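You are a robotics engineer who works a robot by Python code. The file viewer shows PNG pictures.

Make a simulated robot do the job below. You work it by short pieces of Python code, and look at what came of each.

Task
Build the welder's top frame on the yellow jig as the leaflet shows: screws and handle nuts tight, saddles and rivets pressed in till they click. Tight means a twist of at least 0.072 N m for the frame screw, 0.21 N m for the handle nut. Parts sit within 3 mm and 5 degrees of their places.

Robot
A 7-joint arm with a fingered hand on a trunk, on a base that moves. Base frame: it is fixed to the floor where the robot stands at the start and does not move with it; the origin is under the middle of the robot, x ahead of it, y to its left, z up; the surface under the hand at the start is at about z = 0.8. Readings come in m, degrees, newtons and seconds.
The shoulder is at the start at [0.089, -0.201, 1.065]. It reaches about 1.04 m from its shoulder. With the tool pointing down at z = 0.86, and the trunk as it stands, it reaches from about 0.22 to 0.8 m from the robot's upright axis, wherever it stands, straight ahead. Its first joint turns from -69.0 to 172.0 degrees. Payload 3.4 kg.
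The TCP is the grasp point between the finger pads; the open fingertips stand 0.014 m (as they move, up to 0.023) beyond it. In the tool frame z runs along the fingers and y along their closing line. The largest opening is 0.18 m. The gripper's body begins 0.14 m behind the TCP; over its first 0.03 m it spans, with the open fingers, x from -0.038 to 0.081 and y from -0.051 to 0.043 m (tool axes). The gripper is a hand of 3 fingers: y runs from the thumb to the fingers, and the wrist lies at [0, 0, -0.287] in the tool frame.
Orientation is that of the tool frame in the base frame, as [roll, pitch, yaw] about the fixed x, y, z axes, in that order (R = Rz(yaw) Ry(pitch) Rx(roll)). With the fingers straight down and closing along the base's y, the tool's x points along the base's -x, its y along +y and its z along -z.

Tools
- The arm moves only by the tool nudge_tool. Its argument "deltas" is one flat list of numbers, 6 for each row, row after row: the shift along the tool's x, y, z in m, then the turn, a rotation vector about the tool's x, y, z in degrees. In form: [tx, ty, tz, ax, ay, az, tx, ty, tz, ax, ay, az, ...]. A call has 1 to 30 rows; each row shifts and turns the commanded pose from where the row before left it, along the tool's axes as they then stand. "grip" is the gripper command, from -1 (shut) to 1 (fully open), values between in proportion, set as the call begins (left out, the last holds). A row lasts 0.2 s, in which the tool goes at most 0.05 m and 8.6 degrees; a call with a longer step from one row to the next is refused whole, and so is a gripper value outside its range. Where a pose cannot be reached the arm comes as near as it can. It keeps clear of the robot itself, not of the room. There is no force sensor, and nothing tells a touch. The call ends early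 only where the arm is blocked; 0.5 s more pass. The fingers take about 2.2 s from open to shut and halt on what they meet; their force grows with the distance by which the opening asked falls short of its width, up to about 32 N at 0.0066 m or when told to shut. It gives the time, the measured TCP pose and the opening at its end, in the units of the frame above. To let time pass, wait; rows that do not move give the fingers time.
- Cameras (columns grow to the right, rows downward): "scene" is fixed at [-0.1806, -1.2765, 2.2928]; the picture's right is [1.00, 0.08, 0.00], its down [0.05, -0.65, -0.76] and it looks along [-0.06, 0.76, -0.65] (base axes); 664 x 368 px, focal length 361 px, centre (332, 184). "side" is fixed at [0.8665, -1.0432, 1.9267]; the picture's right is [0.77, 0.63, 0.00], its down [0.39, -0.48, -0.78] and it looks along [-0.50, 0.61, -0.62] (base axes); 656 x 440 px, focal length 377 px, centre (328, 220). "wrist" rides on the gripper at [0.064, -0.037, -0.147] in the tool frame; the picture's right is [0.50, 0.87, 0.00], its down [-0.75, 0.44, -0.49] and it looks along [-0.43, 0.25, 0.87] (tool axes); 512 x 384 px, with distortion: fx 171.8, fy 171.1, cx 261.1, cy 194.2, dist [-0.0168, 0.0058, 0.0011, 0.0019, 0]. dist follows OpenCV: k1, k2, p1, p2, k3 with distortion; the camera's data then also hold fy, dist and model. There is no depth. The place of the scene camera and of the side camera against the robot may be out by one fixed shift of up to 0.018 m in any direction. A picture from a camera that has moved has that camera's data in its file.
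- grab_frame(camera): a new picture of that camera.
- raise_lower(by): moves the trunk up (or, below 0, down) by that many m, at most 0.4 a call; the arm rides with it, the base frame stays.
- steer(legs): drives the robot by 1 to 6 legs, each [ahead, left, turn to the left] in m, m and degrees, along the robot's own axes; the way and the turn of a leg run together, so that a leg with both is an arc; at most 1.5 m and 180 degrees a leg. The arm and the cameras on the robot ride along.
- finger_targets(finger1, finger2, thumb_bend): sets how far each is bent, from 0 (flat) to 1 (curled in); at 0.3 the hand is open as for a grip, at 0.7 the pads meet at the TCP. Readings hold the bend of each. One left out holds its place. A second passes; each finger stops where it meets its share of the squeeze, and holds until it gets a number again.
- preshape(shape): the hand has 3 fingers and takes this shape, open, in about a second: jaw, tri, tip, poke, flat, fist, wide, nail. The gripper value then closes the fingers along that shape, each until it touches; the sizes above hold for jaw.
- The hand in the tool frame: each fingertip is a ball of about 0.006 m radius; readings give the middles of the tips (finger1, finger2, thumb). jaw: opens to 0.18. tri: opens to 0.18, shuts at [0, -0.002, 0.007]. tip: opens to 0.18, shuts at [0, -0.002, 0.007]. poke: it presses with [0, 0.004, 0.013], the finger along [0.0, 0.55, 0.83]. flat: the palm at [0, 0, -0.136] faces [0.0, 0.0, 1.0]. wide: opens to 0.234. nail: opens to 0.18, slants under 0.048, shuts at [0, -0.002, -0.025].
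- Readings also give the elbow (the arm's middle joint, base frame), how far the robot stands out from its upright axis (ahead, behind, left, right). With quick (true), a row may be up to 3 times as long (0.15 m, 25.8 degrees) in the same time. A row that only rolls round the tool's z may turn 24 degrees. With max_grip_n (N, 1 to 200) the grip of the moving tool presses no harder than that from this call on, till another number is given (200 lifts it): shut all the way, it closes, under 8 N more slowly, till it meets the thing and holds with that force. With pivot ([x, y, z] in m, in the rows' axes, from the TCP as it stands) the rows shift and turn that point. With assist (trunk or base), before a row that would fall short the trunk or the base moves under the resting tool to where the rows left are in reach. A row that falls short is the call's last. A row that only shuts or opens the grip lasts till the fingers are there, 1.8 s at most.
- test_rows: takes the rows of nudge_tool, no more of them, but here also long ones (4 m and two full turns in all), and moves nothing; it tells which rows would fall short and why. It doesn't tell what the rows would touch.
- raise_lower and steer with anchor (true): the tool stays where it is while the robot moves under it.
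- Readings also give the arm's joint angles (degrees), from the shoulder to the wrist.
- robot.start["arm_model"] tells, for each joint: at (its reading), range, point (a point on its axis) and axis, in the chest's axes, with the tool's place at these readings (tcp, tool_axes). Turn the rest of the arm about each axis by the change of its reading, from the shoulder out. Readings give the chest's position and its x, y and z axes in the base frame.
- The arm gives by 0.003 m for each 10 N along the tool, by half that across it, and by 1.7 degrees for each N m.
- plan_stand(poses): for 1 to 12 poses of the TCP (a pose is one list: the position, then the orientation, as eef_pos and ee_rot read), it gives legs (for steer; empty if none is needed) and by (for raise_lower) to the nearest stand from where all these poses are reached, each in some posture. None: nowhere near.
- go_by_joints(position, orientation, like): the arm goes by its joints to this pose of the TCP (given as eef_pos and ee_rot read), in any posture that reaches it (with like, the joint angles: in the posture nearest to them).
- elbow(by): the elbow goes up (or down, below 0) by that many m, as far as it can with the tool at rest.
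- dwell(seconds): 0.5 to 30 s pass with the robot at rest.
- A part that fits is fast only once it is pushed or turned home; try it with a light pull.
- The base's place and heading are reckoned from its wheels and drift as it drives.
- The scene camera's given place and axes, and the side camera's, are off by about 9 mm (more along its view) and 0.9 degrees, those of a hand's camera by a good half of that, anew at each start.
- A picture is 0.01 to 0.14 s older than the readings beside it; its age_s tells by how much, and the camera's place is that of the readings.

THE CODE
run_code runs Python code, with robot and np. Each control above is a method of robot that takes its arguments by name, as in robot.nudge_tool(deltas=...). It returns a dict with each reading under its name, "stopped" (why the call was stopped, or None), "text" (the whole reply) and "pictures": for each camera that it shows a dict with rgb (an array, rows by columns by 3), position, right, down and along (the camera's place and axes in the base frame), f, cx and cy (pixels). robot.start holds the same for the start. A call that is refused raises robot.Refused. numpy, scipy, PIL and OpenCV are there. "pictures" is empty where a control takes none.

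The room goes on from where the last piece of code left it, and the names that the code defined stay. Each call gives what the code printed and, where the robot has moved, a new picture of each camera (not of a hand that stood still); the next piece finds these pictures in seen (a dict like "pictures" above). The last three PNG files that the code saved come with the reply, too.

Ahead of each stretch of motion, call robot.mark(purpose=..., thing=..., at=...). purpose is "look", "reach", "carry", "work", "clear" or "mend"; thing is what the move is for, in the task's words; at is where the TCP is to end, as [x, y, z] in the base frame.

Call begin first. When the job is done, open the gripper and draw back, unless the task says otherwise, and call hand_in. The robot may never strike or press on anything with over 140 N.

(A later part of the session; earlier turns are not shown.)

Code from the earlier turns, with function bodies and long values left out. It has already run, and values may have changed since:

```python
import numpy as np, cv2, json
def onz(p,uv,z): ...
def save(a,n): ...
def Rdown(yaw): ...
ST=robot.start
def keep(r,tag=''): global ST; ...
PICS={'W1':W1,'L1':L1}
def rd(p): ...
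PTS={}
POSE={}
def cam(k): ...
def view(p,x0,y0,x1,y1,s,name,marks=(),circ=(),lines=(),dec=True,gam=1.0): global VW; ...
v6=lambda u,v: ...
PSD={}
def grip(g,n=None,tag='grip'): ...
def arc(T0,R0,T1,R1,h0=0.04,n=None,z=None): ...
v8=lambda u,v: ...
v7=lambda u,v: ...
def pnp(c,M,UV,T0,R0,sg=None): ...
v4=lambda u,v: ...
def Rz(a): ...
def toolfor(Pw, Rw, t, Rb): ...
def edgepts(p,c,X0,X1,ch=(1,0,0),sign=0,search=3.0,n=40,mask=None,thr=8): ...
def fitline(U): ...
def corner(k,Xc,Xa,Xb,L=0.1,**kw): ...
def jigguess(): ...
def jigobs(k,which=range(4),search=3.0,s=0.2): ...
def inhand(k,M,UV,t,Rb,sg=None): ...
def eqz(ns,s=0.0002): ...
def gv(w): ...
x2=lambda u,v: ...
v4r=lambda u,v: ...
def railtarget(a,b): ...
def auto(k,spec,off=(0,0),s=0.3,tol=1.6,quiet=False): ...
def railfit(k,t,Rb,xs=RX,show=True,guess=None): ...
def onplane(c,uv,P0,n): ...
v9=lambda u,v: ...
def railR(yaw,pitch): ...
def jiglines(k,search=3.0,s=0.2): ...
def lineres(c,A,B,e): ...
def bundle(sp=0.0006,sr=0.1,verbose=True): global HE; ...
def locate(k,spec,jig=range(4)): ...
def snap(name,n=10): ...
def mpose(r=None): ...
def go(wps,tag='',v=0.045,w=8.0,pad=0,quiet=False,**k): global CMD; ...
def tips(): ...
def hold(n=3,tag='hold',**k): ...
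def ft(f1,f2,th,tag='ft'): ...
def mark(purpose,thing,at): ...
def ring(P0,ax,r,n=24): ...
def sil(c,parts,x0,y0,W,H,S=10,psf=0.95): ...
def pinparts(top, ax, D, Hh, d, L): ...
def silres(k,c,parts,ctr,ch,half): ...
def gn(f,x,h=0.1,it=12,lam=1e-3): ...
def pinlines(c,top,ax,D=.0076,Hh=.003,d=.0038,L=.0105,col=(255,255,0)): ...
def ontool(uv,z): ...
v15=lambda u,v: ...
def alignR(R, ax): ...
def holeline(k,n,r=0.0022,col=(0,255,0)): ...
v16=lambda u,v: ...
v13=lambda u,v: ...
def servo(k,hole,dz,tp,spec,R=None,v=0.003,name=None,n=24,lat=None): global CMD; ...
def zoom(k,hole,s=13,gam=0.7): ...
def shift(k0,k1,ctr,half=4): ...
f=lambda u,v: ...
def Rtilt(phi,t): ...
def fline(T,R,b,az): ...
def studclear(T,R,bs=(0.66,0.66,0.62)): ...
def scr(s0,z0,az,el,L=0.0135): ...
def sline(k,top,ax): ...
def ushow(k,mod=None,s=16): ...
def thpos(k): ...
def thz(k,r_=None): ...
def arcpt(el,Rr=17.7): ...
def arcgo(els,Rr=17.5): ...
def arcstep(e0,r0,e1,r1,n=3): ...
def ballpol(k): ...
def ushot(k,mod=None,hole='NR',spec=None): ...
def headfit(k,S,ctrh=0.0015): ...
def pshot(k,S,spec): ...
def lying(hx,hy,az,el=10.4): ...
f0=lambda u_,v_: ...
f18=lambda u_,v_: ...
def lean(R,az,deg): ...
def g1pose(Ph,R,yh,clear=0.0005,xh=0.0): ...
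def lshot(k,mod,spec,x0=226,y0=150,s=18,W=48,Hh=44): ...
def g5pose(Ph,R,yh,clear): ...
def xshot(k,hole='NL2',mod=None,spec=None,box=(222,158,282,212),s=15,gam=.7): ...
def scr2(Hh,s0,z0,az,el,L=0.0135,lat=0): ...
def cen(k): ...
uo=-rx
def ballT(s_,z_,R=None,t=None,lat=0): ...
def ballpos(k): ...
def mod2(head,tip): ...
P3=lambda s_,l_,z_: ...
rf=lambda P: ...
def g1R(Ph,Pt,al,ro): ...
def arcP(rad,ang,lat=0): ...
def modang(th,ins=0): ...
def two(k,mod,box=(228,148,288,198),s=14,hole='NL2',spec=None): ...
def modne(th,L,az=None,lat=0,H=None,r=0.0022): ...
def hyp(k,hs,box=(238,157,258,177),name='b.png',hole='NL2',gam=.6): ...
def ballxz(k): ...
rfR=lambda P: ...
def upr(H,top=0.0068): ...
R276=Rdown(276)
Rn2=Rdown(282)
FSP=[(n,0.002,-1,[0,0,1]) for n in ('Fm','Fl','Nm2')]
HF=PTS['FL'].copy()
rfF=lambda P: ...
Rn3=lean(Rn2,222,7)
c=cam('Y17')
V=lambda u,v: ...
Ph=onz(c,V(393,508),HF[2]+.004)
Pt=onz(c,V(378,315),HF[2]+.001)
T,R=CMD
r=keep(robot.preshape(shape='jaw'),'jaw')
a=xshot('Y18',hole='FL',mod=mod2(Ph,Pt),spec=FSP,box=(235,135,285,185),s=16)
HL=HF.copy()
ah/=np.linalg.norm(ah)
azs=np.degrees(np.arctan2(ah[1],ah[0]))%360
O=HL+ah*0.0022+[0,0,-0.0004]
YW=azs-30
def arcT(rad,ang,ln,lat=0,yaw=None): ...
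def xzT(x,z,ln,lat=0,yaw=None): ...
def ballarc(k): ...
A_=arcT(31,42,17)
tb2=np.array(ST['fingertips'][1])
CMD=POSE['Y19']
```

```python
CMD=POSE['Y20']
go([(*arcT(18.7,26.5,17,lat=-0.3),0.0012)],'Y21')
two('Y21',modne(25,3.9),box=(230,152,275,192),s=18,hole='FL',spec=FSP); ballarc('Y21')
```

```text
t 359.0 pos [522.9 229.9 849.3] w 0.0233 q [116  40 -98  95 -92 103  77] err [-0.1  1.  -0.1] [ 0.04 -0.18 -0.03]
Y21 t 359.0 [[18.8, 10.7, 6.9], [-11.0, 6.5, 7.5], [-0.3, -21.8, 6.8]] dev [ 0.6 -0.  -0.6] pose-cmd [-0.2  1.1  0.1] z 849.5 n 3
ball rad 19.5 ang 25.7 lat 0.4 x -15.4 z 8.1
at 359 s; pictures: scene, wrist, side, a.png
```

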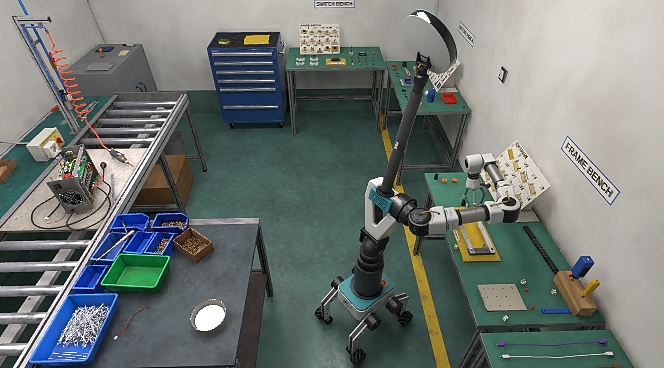

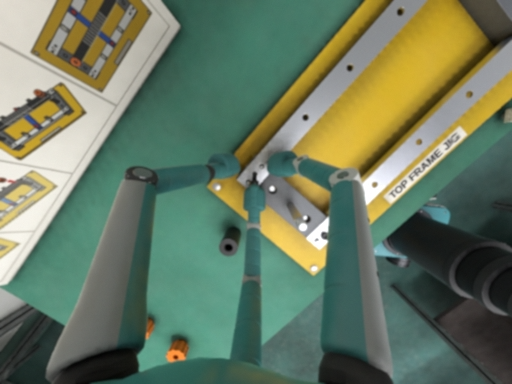

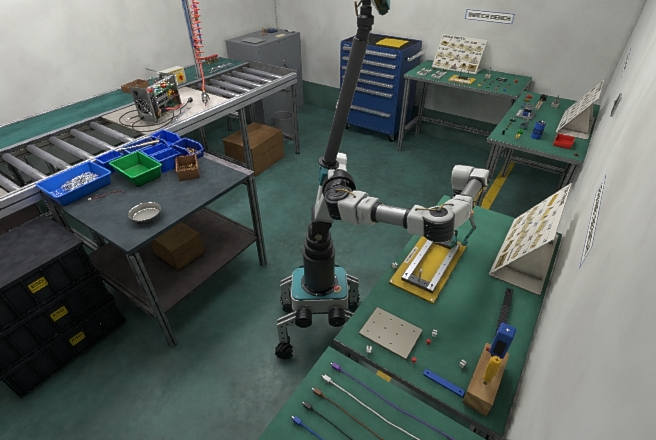

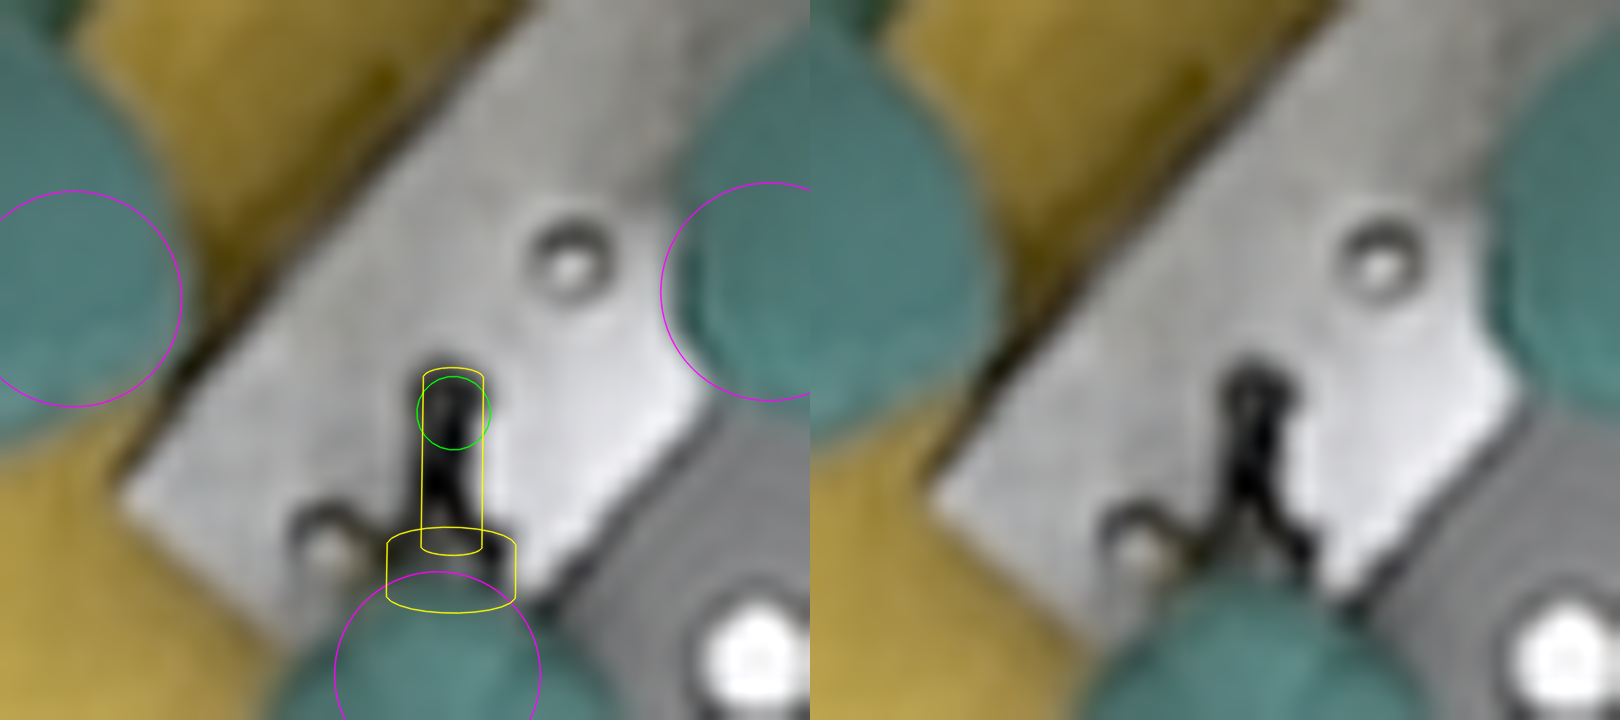

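```python
tb2=np.array([-0.0112,0.0066,0.0075]); ballarc('Y21')
CMD=POSE['Y21']
go([(*arcT(18.6,33,15.5,lat=0.3),0.0015),(*arcT(18.3,39,14,lat=0.3),0.0015)],'Y22')
two('Y22',modne(42,3.5),box=(230,152,275,192),s=18,hole='FL',spec=FSP); ballarc('Y22')
```

```text
ball rad 18.9 ang 27.1 lat 0.7 x -14.6 z 8.2
t 360.6 pos [523.5 228.1 851.3] w 0.0233 q [115  42 -96  95 -90 101  76] err [-1.3  0.6 -0.6] [-0.15  0.18  0.01]
Y22 t 360.6 [[18.8, 10.7, 6.9], [-11.8, 6.0, 8.2], [-0.3, -21.8, 6.8]] dev [ 0.2 -0.3 -0.4] pose-cmd [-0.8  0.1 -0.7] z 851.2 n 3
ball rad 18.4 ang 36.1 lat -0.2 x -12.6 z 10.4
at 361 s; pictures: scene, wrist, side, a.png
```

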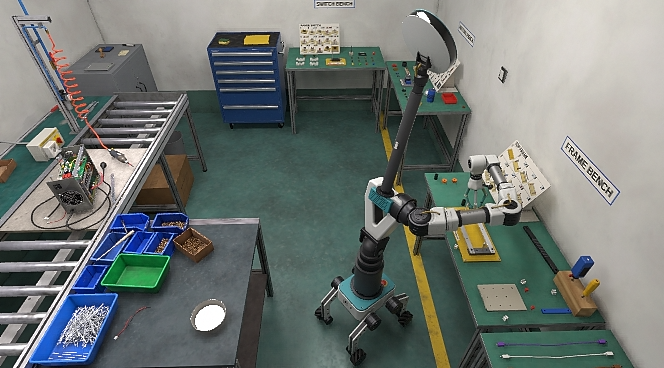

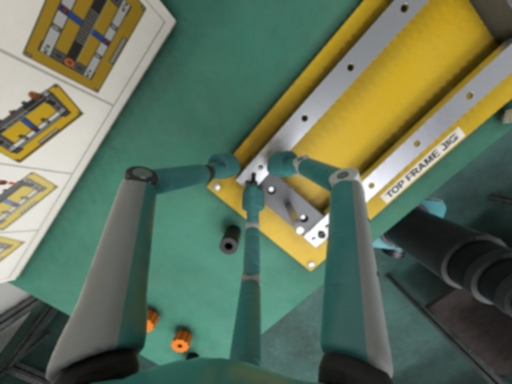

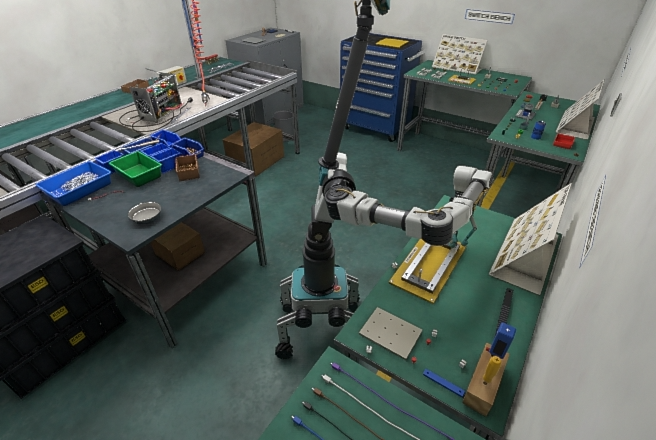

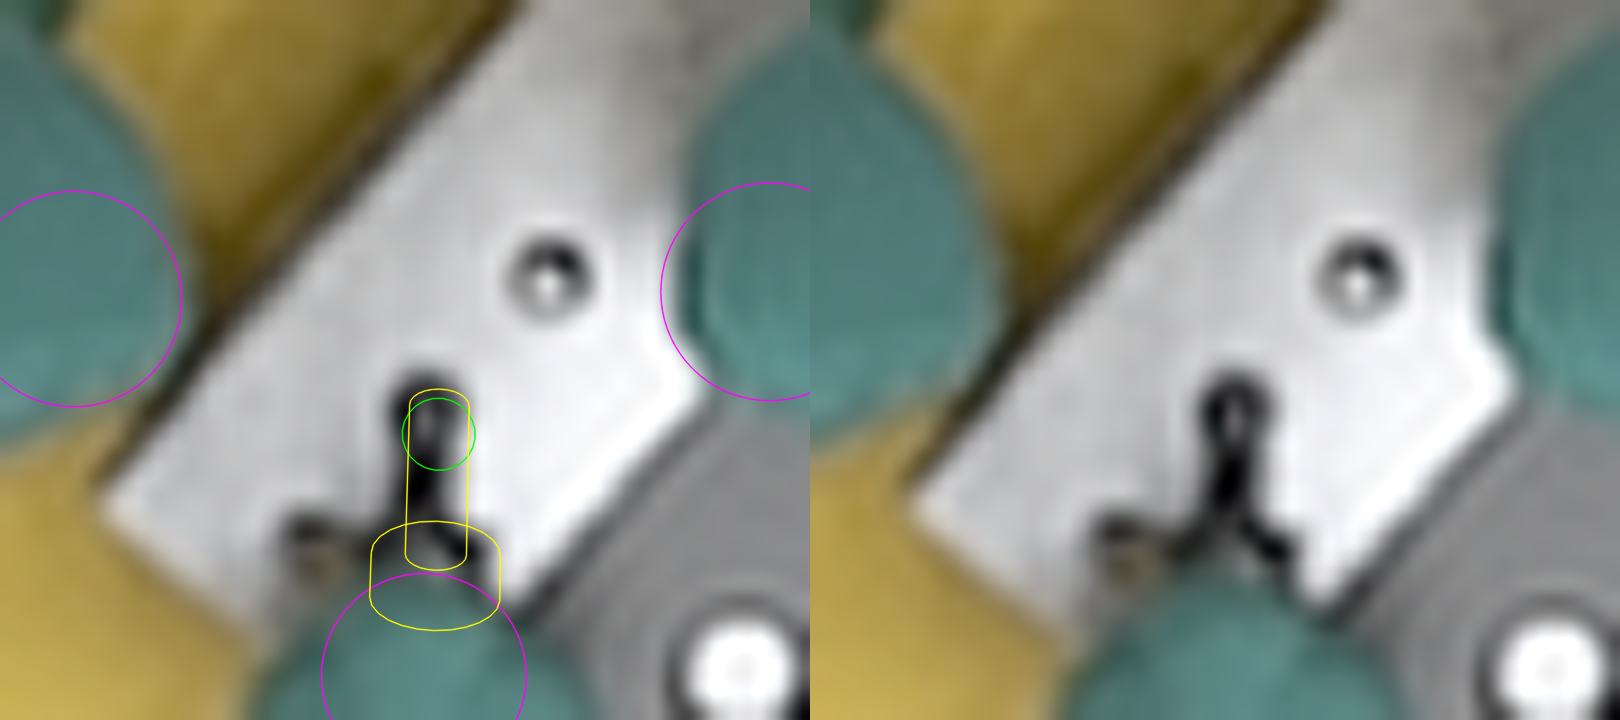

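```python
CMD=POSE['Y22']
go([(*arcT(18.1,44,12.5,lat=0.0),0.0015),(*arcT(17.6,51,11,lat=0.0),0.0015)],'Y23')
two('Y23',modne(52,3.8),box=(230,152,275,192),s=18,hole='FL',spec=FSP); ballarc('Y23')
```

```text
t 362.3 pos [527.5 224.9 854.5] w 0.0233 q [115  44 -95  94 -89 100  73] err [0.1 0.1 1. ] [-0.24  0.2   0.03]
Y23 t 362.3 [[18.8, 10.7, 6.9], [-9.9, 7.2, 7.7], [-0.3, -21.8, 6.8]] dev [-0.   0.6 -0.5] pose-cmd [ 0.8 -0.   0.7] z 854.2 n 2
ball rad 17.8 ang 54.0 lat 0.5 x -8.3 z 14.0
at 363 s; pictures: scene, wrist, side, a.png
```

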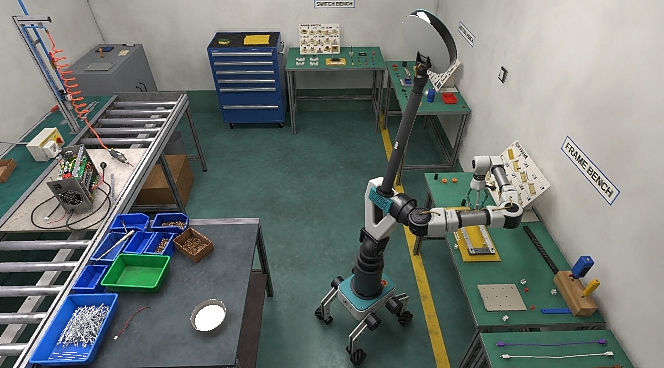

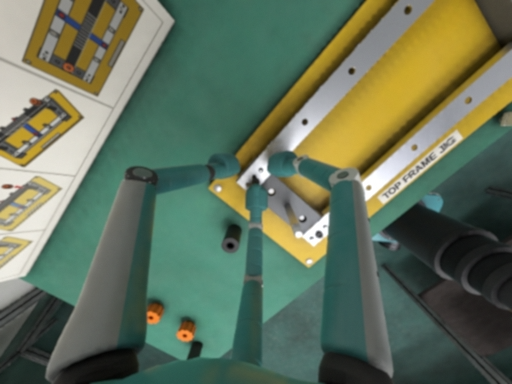

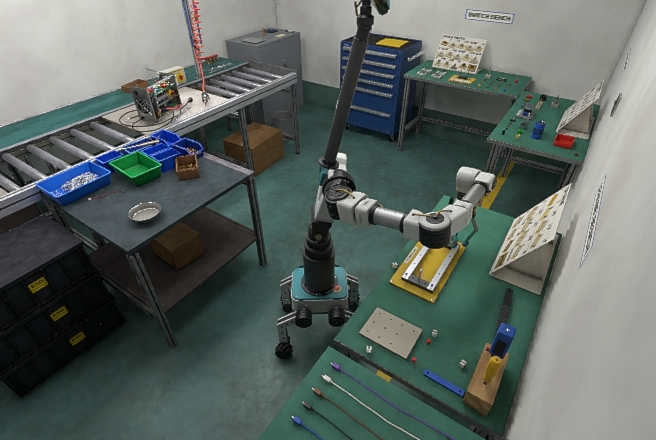

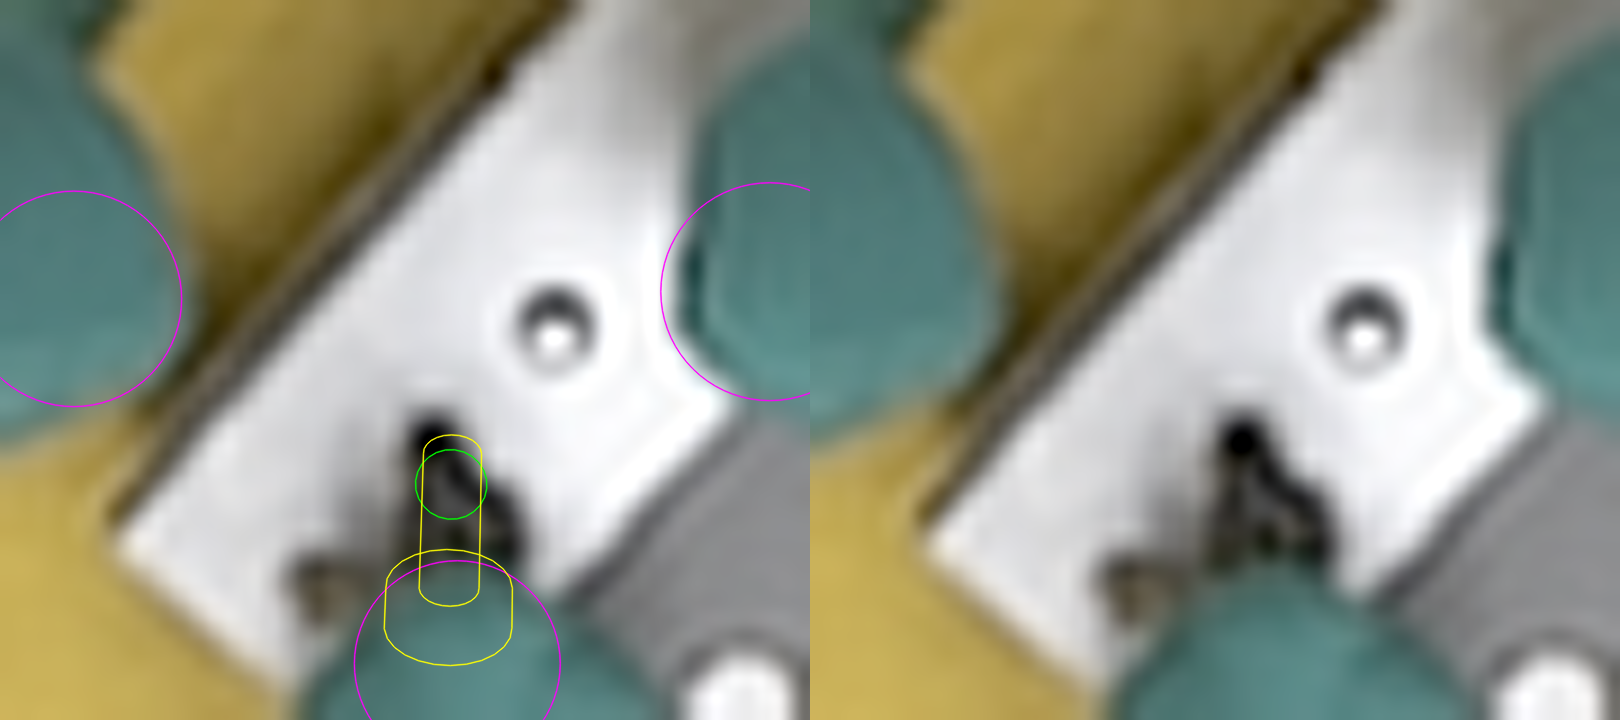

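```python
c=cam('Y23'); V=lambda u,v:np.array([230+(u+.5)/18-.5,152+(v+.5)/18-.5])
d1=onz(c,V(556,326),HF[2]+.0005); d2=onz(c,V(322,588),HF[2]+.0005); print(rfF(d1),rfF(d2))
HF2=(d1+d2)/2; HF2[2]=HF[2]; PTS['FL2']=HF2.copy(); HL=HF2.copy(); O=HL+ah*0.0022+[0,0,-0.0004]
hyp('Y23',[(45,5.5,azs+15),(55,6,azs+15),(60,7.5,azs+15)],box=(245,170,265,190),hole='FL2')
```

```text
[  1.8 -11.7   0.5] [ 1.7 10.2  0.5]
at 363 s; pictures: b.png
```

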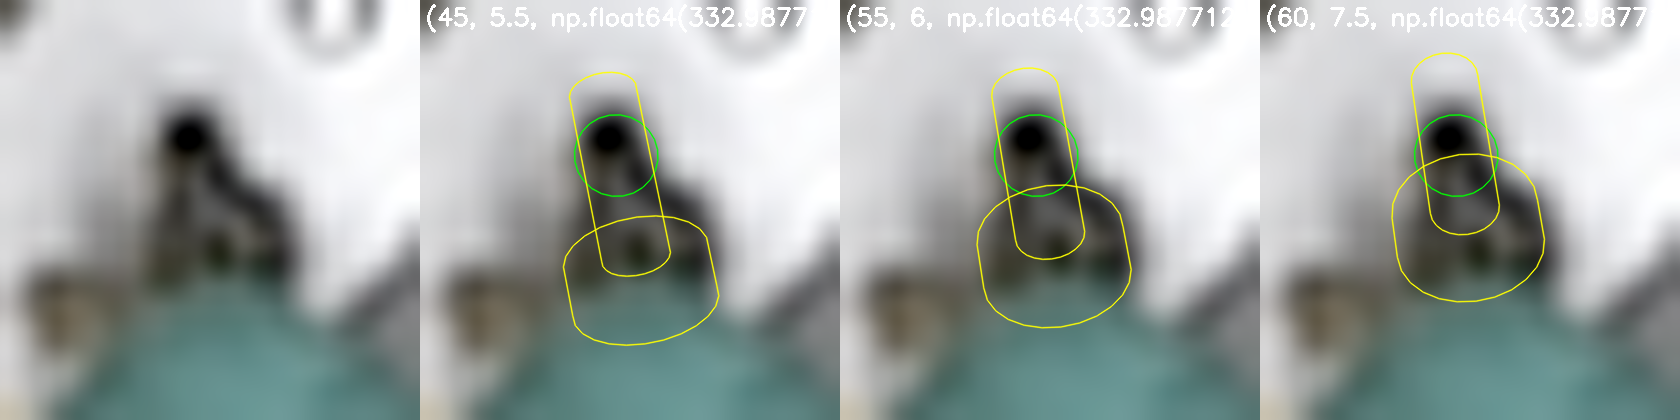

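```python
for a_,b_,h_n in (('Dfo','Dfi','FL'),('Dno','Dni','NL2'),('Cfo','Cfi','FR'),('Cno','Cni','NR2')):
    m=(PTS[a_]+PTS[b_])/2; print(h_n,np.round(m*1e3,1),np.round(PTS[h_n]*1e3,1),np.round(PSD[a_]*1e3,1),np.round(np.linalg.norm(PTS[a_]-PTS[b_])*1e3,1))
top,ax=modne(55,6,azs+15); hF=top+ax*0.0015; print(rfF(hF),rfF(HF2))
nt=np.array([0,-0.0040,0.0073])
Ta=np.r_[hF[:2],HF[2]+0.0155]-R276@nt+uo*0.0018
CMD=POSE['Y23']
mark('mend','frame screw',Ta)
go([(*xzT(-11,18,9),0.003,3),(Ta,R276,0.004,4)],'Y24',max_grip_n=4)
ft(0.70,0.70,0.64); hold(2)
two('Y24',(top,ax),box=(228,148,288,198),hole='FL2',spec=FSP)
T,R=POSE['Y24']
for t in ST['fingertips']: print(rfF(T+R@np.array(t)))
```

```text
FL [525.8 226.4 832. ] [525.5 226.4 830.3] [0.5 0.5 2. ] 22.4
NL2 [421.5 215.3 832. ] [422.6 213.2 830.2] [1.2 0.6 2. ] 22.4
FR [555.9 -46.2 833.2] [555.3 -46.  830.3] [0.4 0.4 0.5] 22.1
NR2 [452.7 -58.2 833.7] [452.1 -58.8 830.2] [0.4 0.3 0.5] 21.9
[-1.7  1.5  5.9] [ 1.8 -0.7  0. ]
t 364.2 pos [519.  226.2 851.6] w 0.0233 q [112  50 -92  95 -84  95  82] err [ 1.2 -0.9 -1.5] [ 0.14 -0.06  0.21]
t 365.5 None w 0.0136 bend [0.67, 0.7, 0.64] tips [[11.4, 6.0, 7.7], [-4.6, 3.0, 7.1], [-0.6, -20.4, 7.5]] err [ 1.2 -0.8 -1.7]
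t 366.1 w 0.0097 tips [[6.4, 4.2, 7.0], [-6.0, 3.3, 6.9], [-0.6, -20.4, 7.5]] err [ 1.1 -0.8 -1.7]
Y24 t 366.1 [[6.4, 4.2, 7.0], [-6.0, 3.3, 6.9], [-0.6, -20.4, 7.5]] dev [-0.7  0.8 -0.1] pose-cmd [ 0.3 -0.3 -1.4] z 851.7 n 2
[-11.5  -5.2  14.4]
[-10.6   7.2  14.5]
[13.1  1.9 13.9]
at 366 s; pictures: scene, wrist, side, a.png
```

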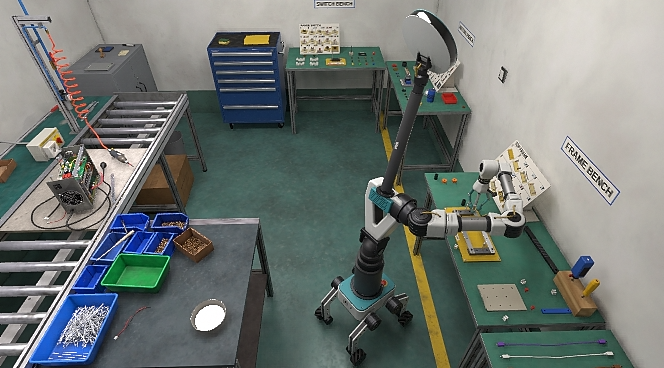

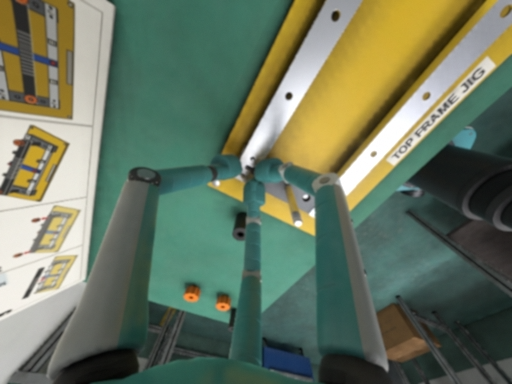

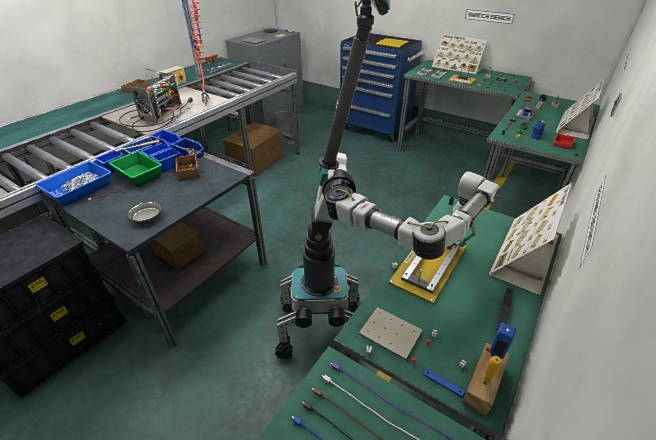

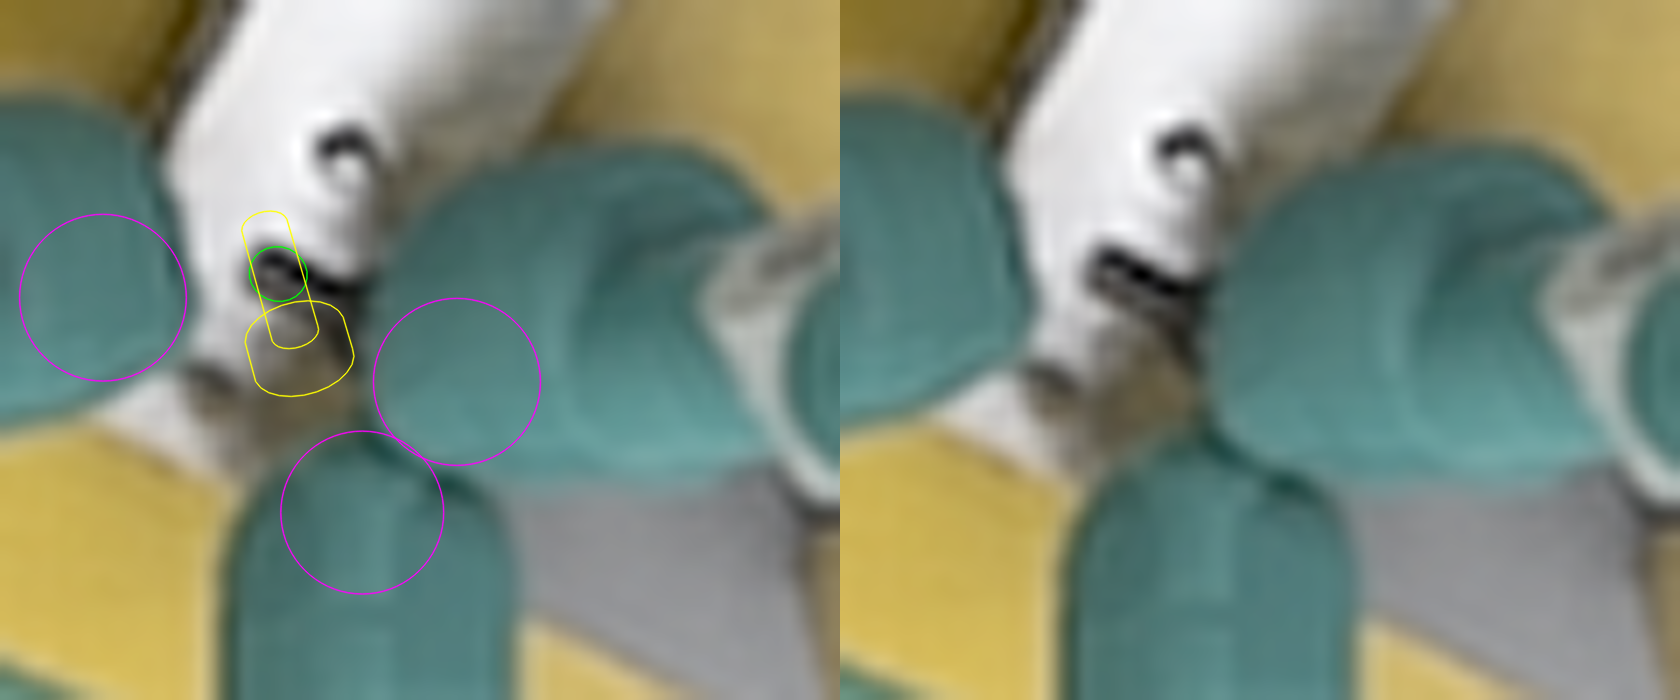

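```python
def hyp(k,hs,box=(238,157,258,177),name='b.png',hole='NL2',gam=.6):
    ims=[view(PICS[k],*box,21,None,gam=gam)]
    for h in hs:
        a=view(PICS[k],*box,21,None,gam=gam,lines=holeline(k,hole)+sline(k,*modne(*h))); cv2.putText(a,str(tuple(round(float(x),1) for x in h[:3])),(5,25),0,.8,(255,255,255),2); ims.append(a)
    save(np.hstack(ims) if len(ims)<=4 else np.vstack([np.hstack(ims[:4]),np.hstack(ims[4:])]),name)
hyp('Y24',[(15,3.5,25),(30,3.9,25),(45,4.5,25),(55,6,25),(45,4.5,38),(30,3.9,12),(20,5,20)],box=(241,159,261,179),hole='FL2',gam=.7)
```

```text
at 366 s; pictures: b.png
```

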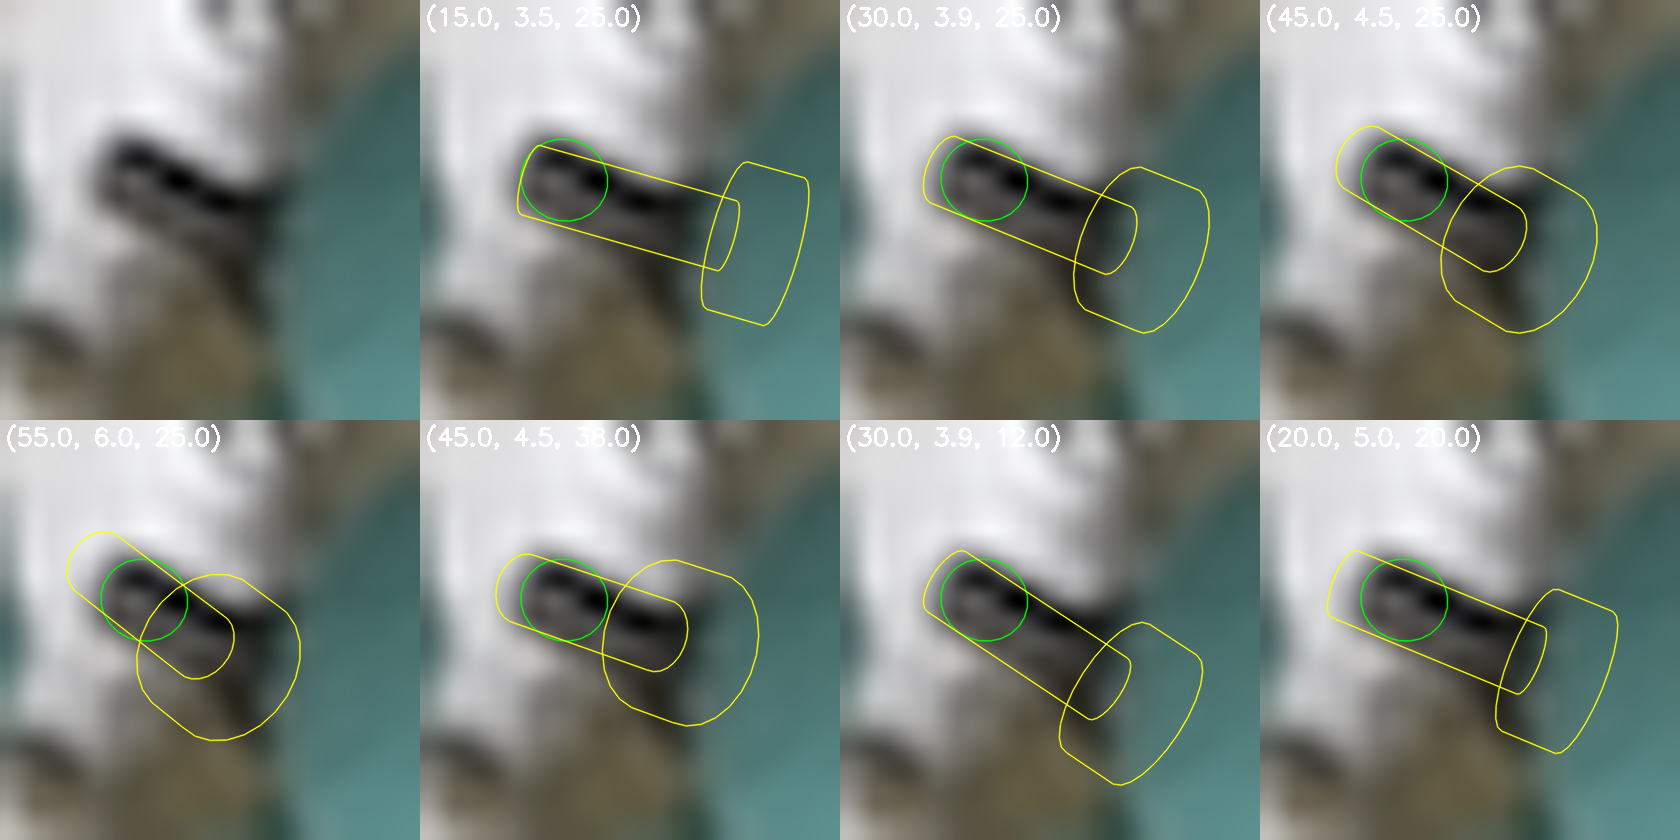

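```python
azs=24.0; ah=np.array([np.cos(np.radians(azs)),np.sin(np.radians(azs)),0]); O=HL+ah*0.0022+[0,0,-0.0004]
YW=azs+270; tb2=np.array([0.0,0.0036,0.0072])
for a_ in ((23,21,14),(18,52,8),(13,75,2)): print(np.array(studclear(*arcT(*a_),(0.7,0.7,0.62))[1]))
CMD=POSE['Y24']
go([(*xzT(-21,14,12),0.004,5),(*arcT(24,20.5,14),0.003)],'Y25',max_grip_n=8)
two('Y25',modne(17,3.7),box=(228,150,278,195),s=16,hole='FL2',spec=FSP); ballarc('Y25')
hyp('Y25',[(15,3.7),(25,3.9),(35,3.9)],box=(236,160,256,180),hole='FL2',gam=.7)
```

```text
[38.6 14.5 61. ]
[47.1 25.4 71.5]
[54.5 36.6 79.3]
t 368.2 pos [512.1 217.2 847.3] w 0.0088 q [113  54 -92 110 -96  91  75] err [ 1.8 -1.1  1.1] [-0.01 -0.2  -0.19]
Y25 t 368.2 [[5.9, 2.6, 7.0], [-6.0, 3.3, 6.9], [-0.6, -20.4, 7.5]] dev [-1.1  0.5 -1. ] pose-cmd [ 0.3 -0.1  0.5] z 846.7 n 2
ball rad 23.9 ang 21.7 lat -0.2 x -20.0 z 8.5
at 368 s; pictures: scene, wrist, side, a.png, b.png
```

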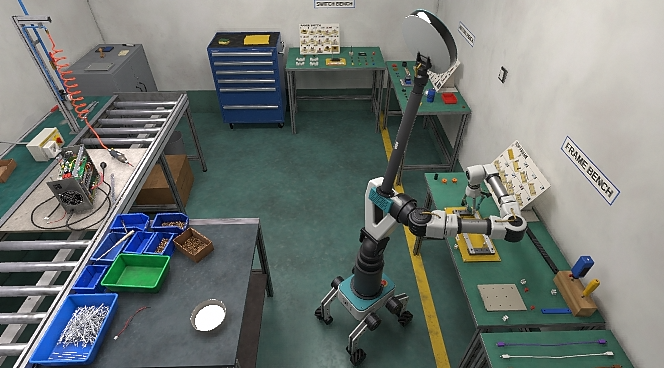

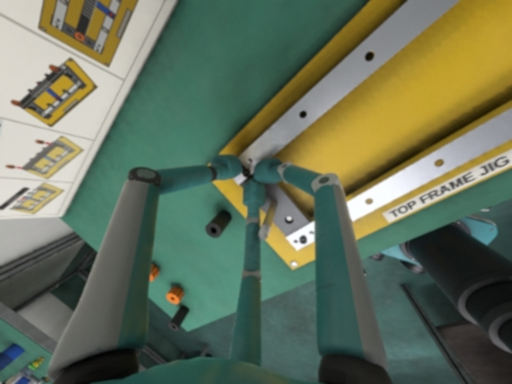

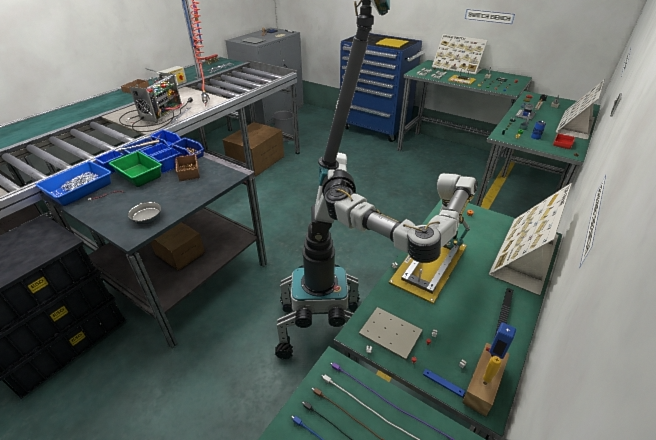

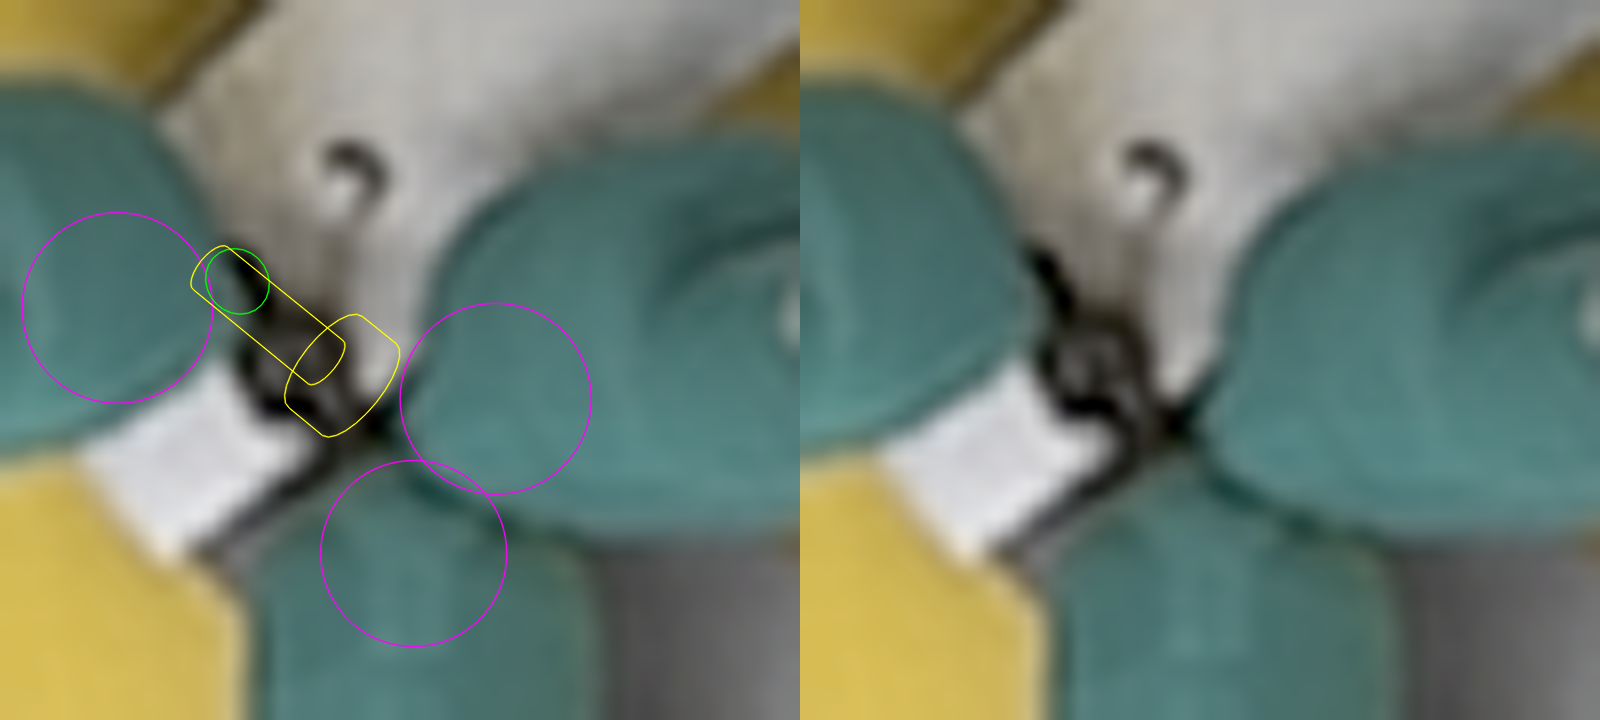

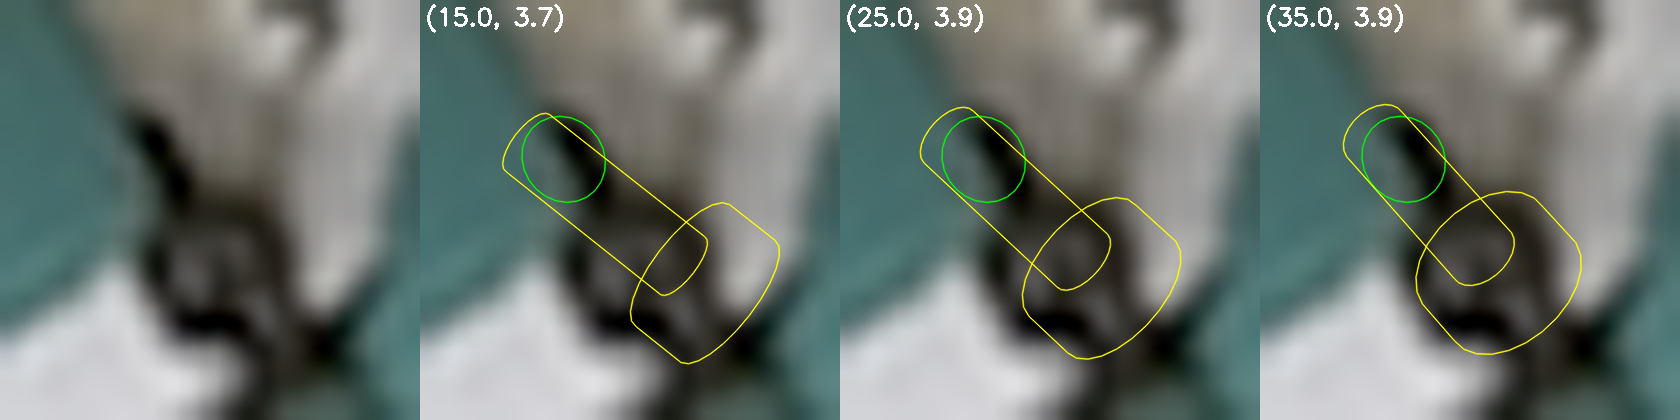

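```python
hs=[(42,4,18),(45,4.3,12),(50,4.2,18)]
hyp('Y25',hs,box=(236,160,256,180),hole='FL2',gam=.7,name='a.png')
hyp('Y24',hs,box=(241,159,261,179),hole='FL2',gam=.7,name='b.png')
c=cam('Y25'); V=lambda u,v:np.array([236+(u+.5)/21-.5,160+(v+.5)/21-.5])
for z in (5,6,7,8): print(z,rfF(onz(c,V(215,265),HF[2]+z*1e-3)))
print('dowel',rfF(onz(c,np.array([228+350.5/16-.5,150+182.5/16-.5]),HF[2]+.0005)))
```

```text
5 [-4.6 -2.   5. ]
6 [-4.6 -2.4  6. ]
7 [-4.6 -2.9  7. ]
8 [-4.6 -3.3  8. ]
dowel [  1.6 -11.4   0.5]
at 368 s; pictures: a.png, b.png
```

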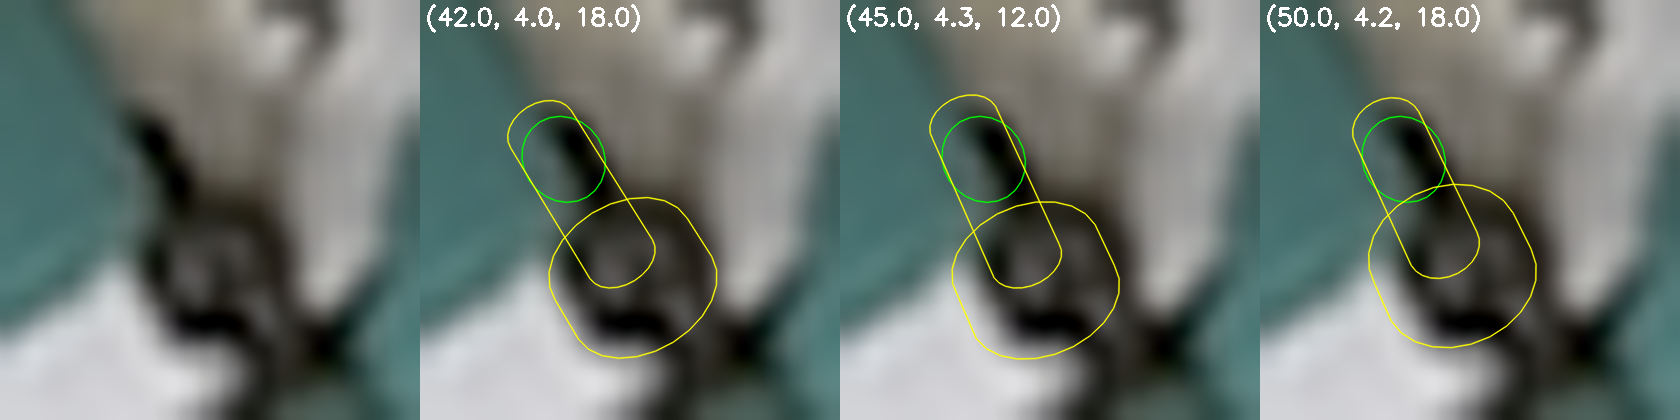

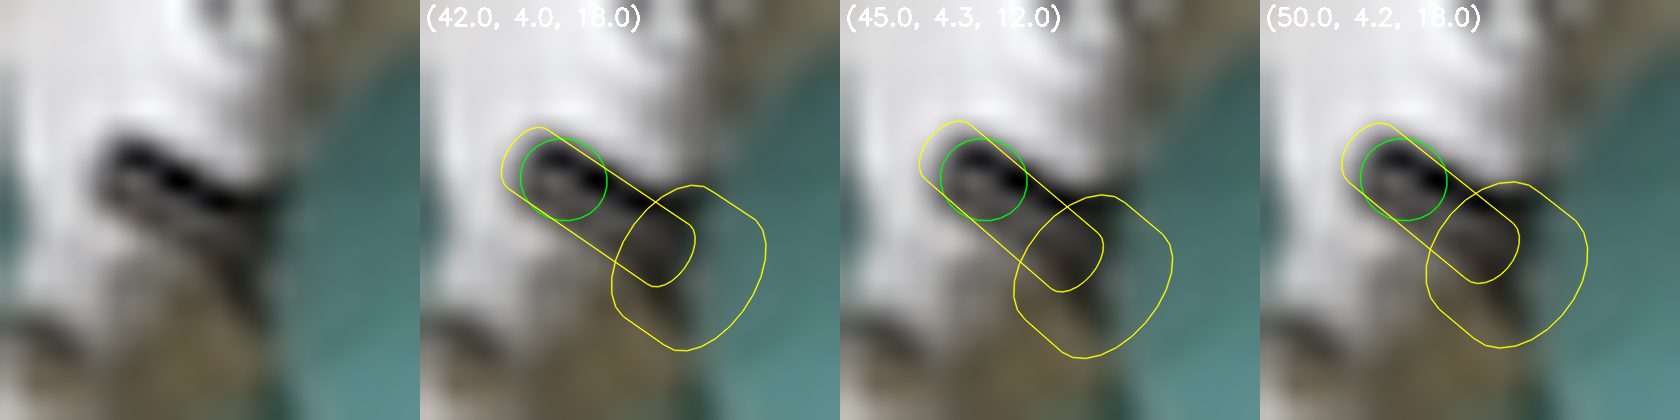

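```python
azs=21.0; ah=np.array([np.cos(np.radians(azs)),np.sin(np.radians(azs)),0]); O=HL+ah*0.0022+[0,0,-0.0004]; YW=azs+270
CMD=POSE['Y25']
go([(*xzT(-14.5,13,12),0.003),(*xzT(-10.3,11.3,11),0.0012),(*xzT(-8.0,11.5,8),0.0012)],'Y26')
two('Y26',modne(57,5),box=(232,155,272,192),s=20,hole='FL2',spec=FSP); ballarc('Y26')
hyp('Y26',[(45,4.3),(57,5),(68,6)],box=(240,162,260,182),hole='FL2',gam=.7)
```

```text
t 370.5 pos [522.  223.8 850.3] w 0.0079 q [114  52 -93 102 -90  92  71] err [-0.2 -0.   0.8] [-0.07  0.22 -0.08]
Y26 t 370.5 [[5.0, 2.0, 6.2], [-5.6, 2.0, 5.5], [-0.6, -20.4, 7.5]] dev [-0.6  1.  -0.3] pose-cmd [-1.3 -0.1  0.8] z 850.3 n 2
ball rad 17.1 ang 48.1 lat 0.4 x -9.3 z 12.3
at 370 s; pictures: scene, wrist, side, a.png, b.png
```

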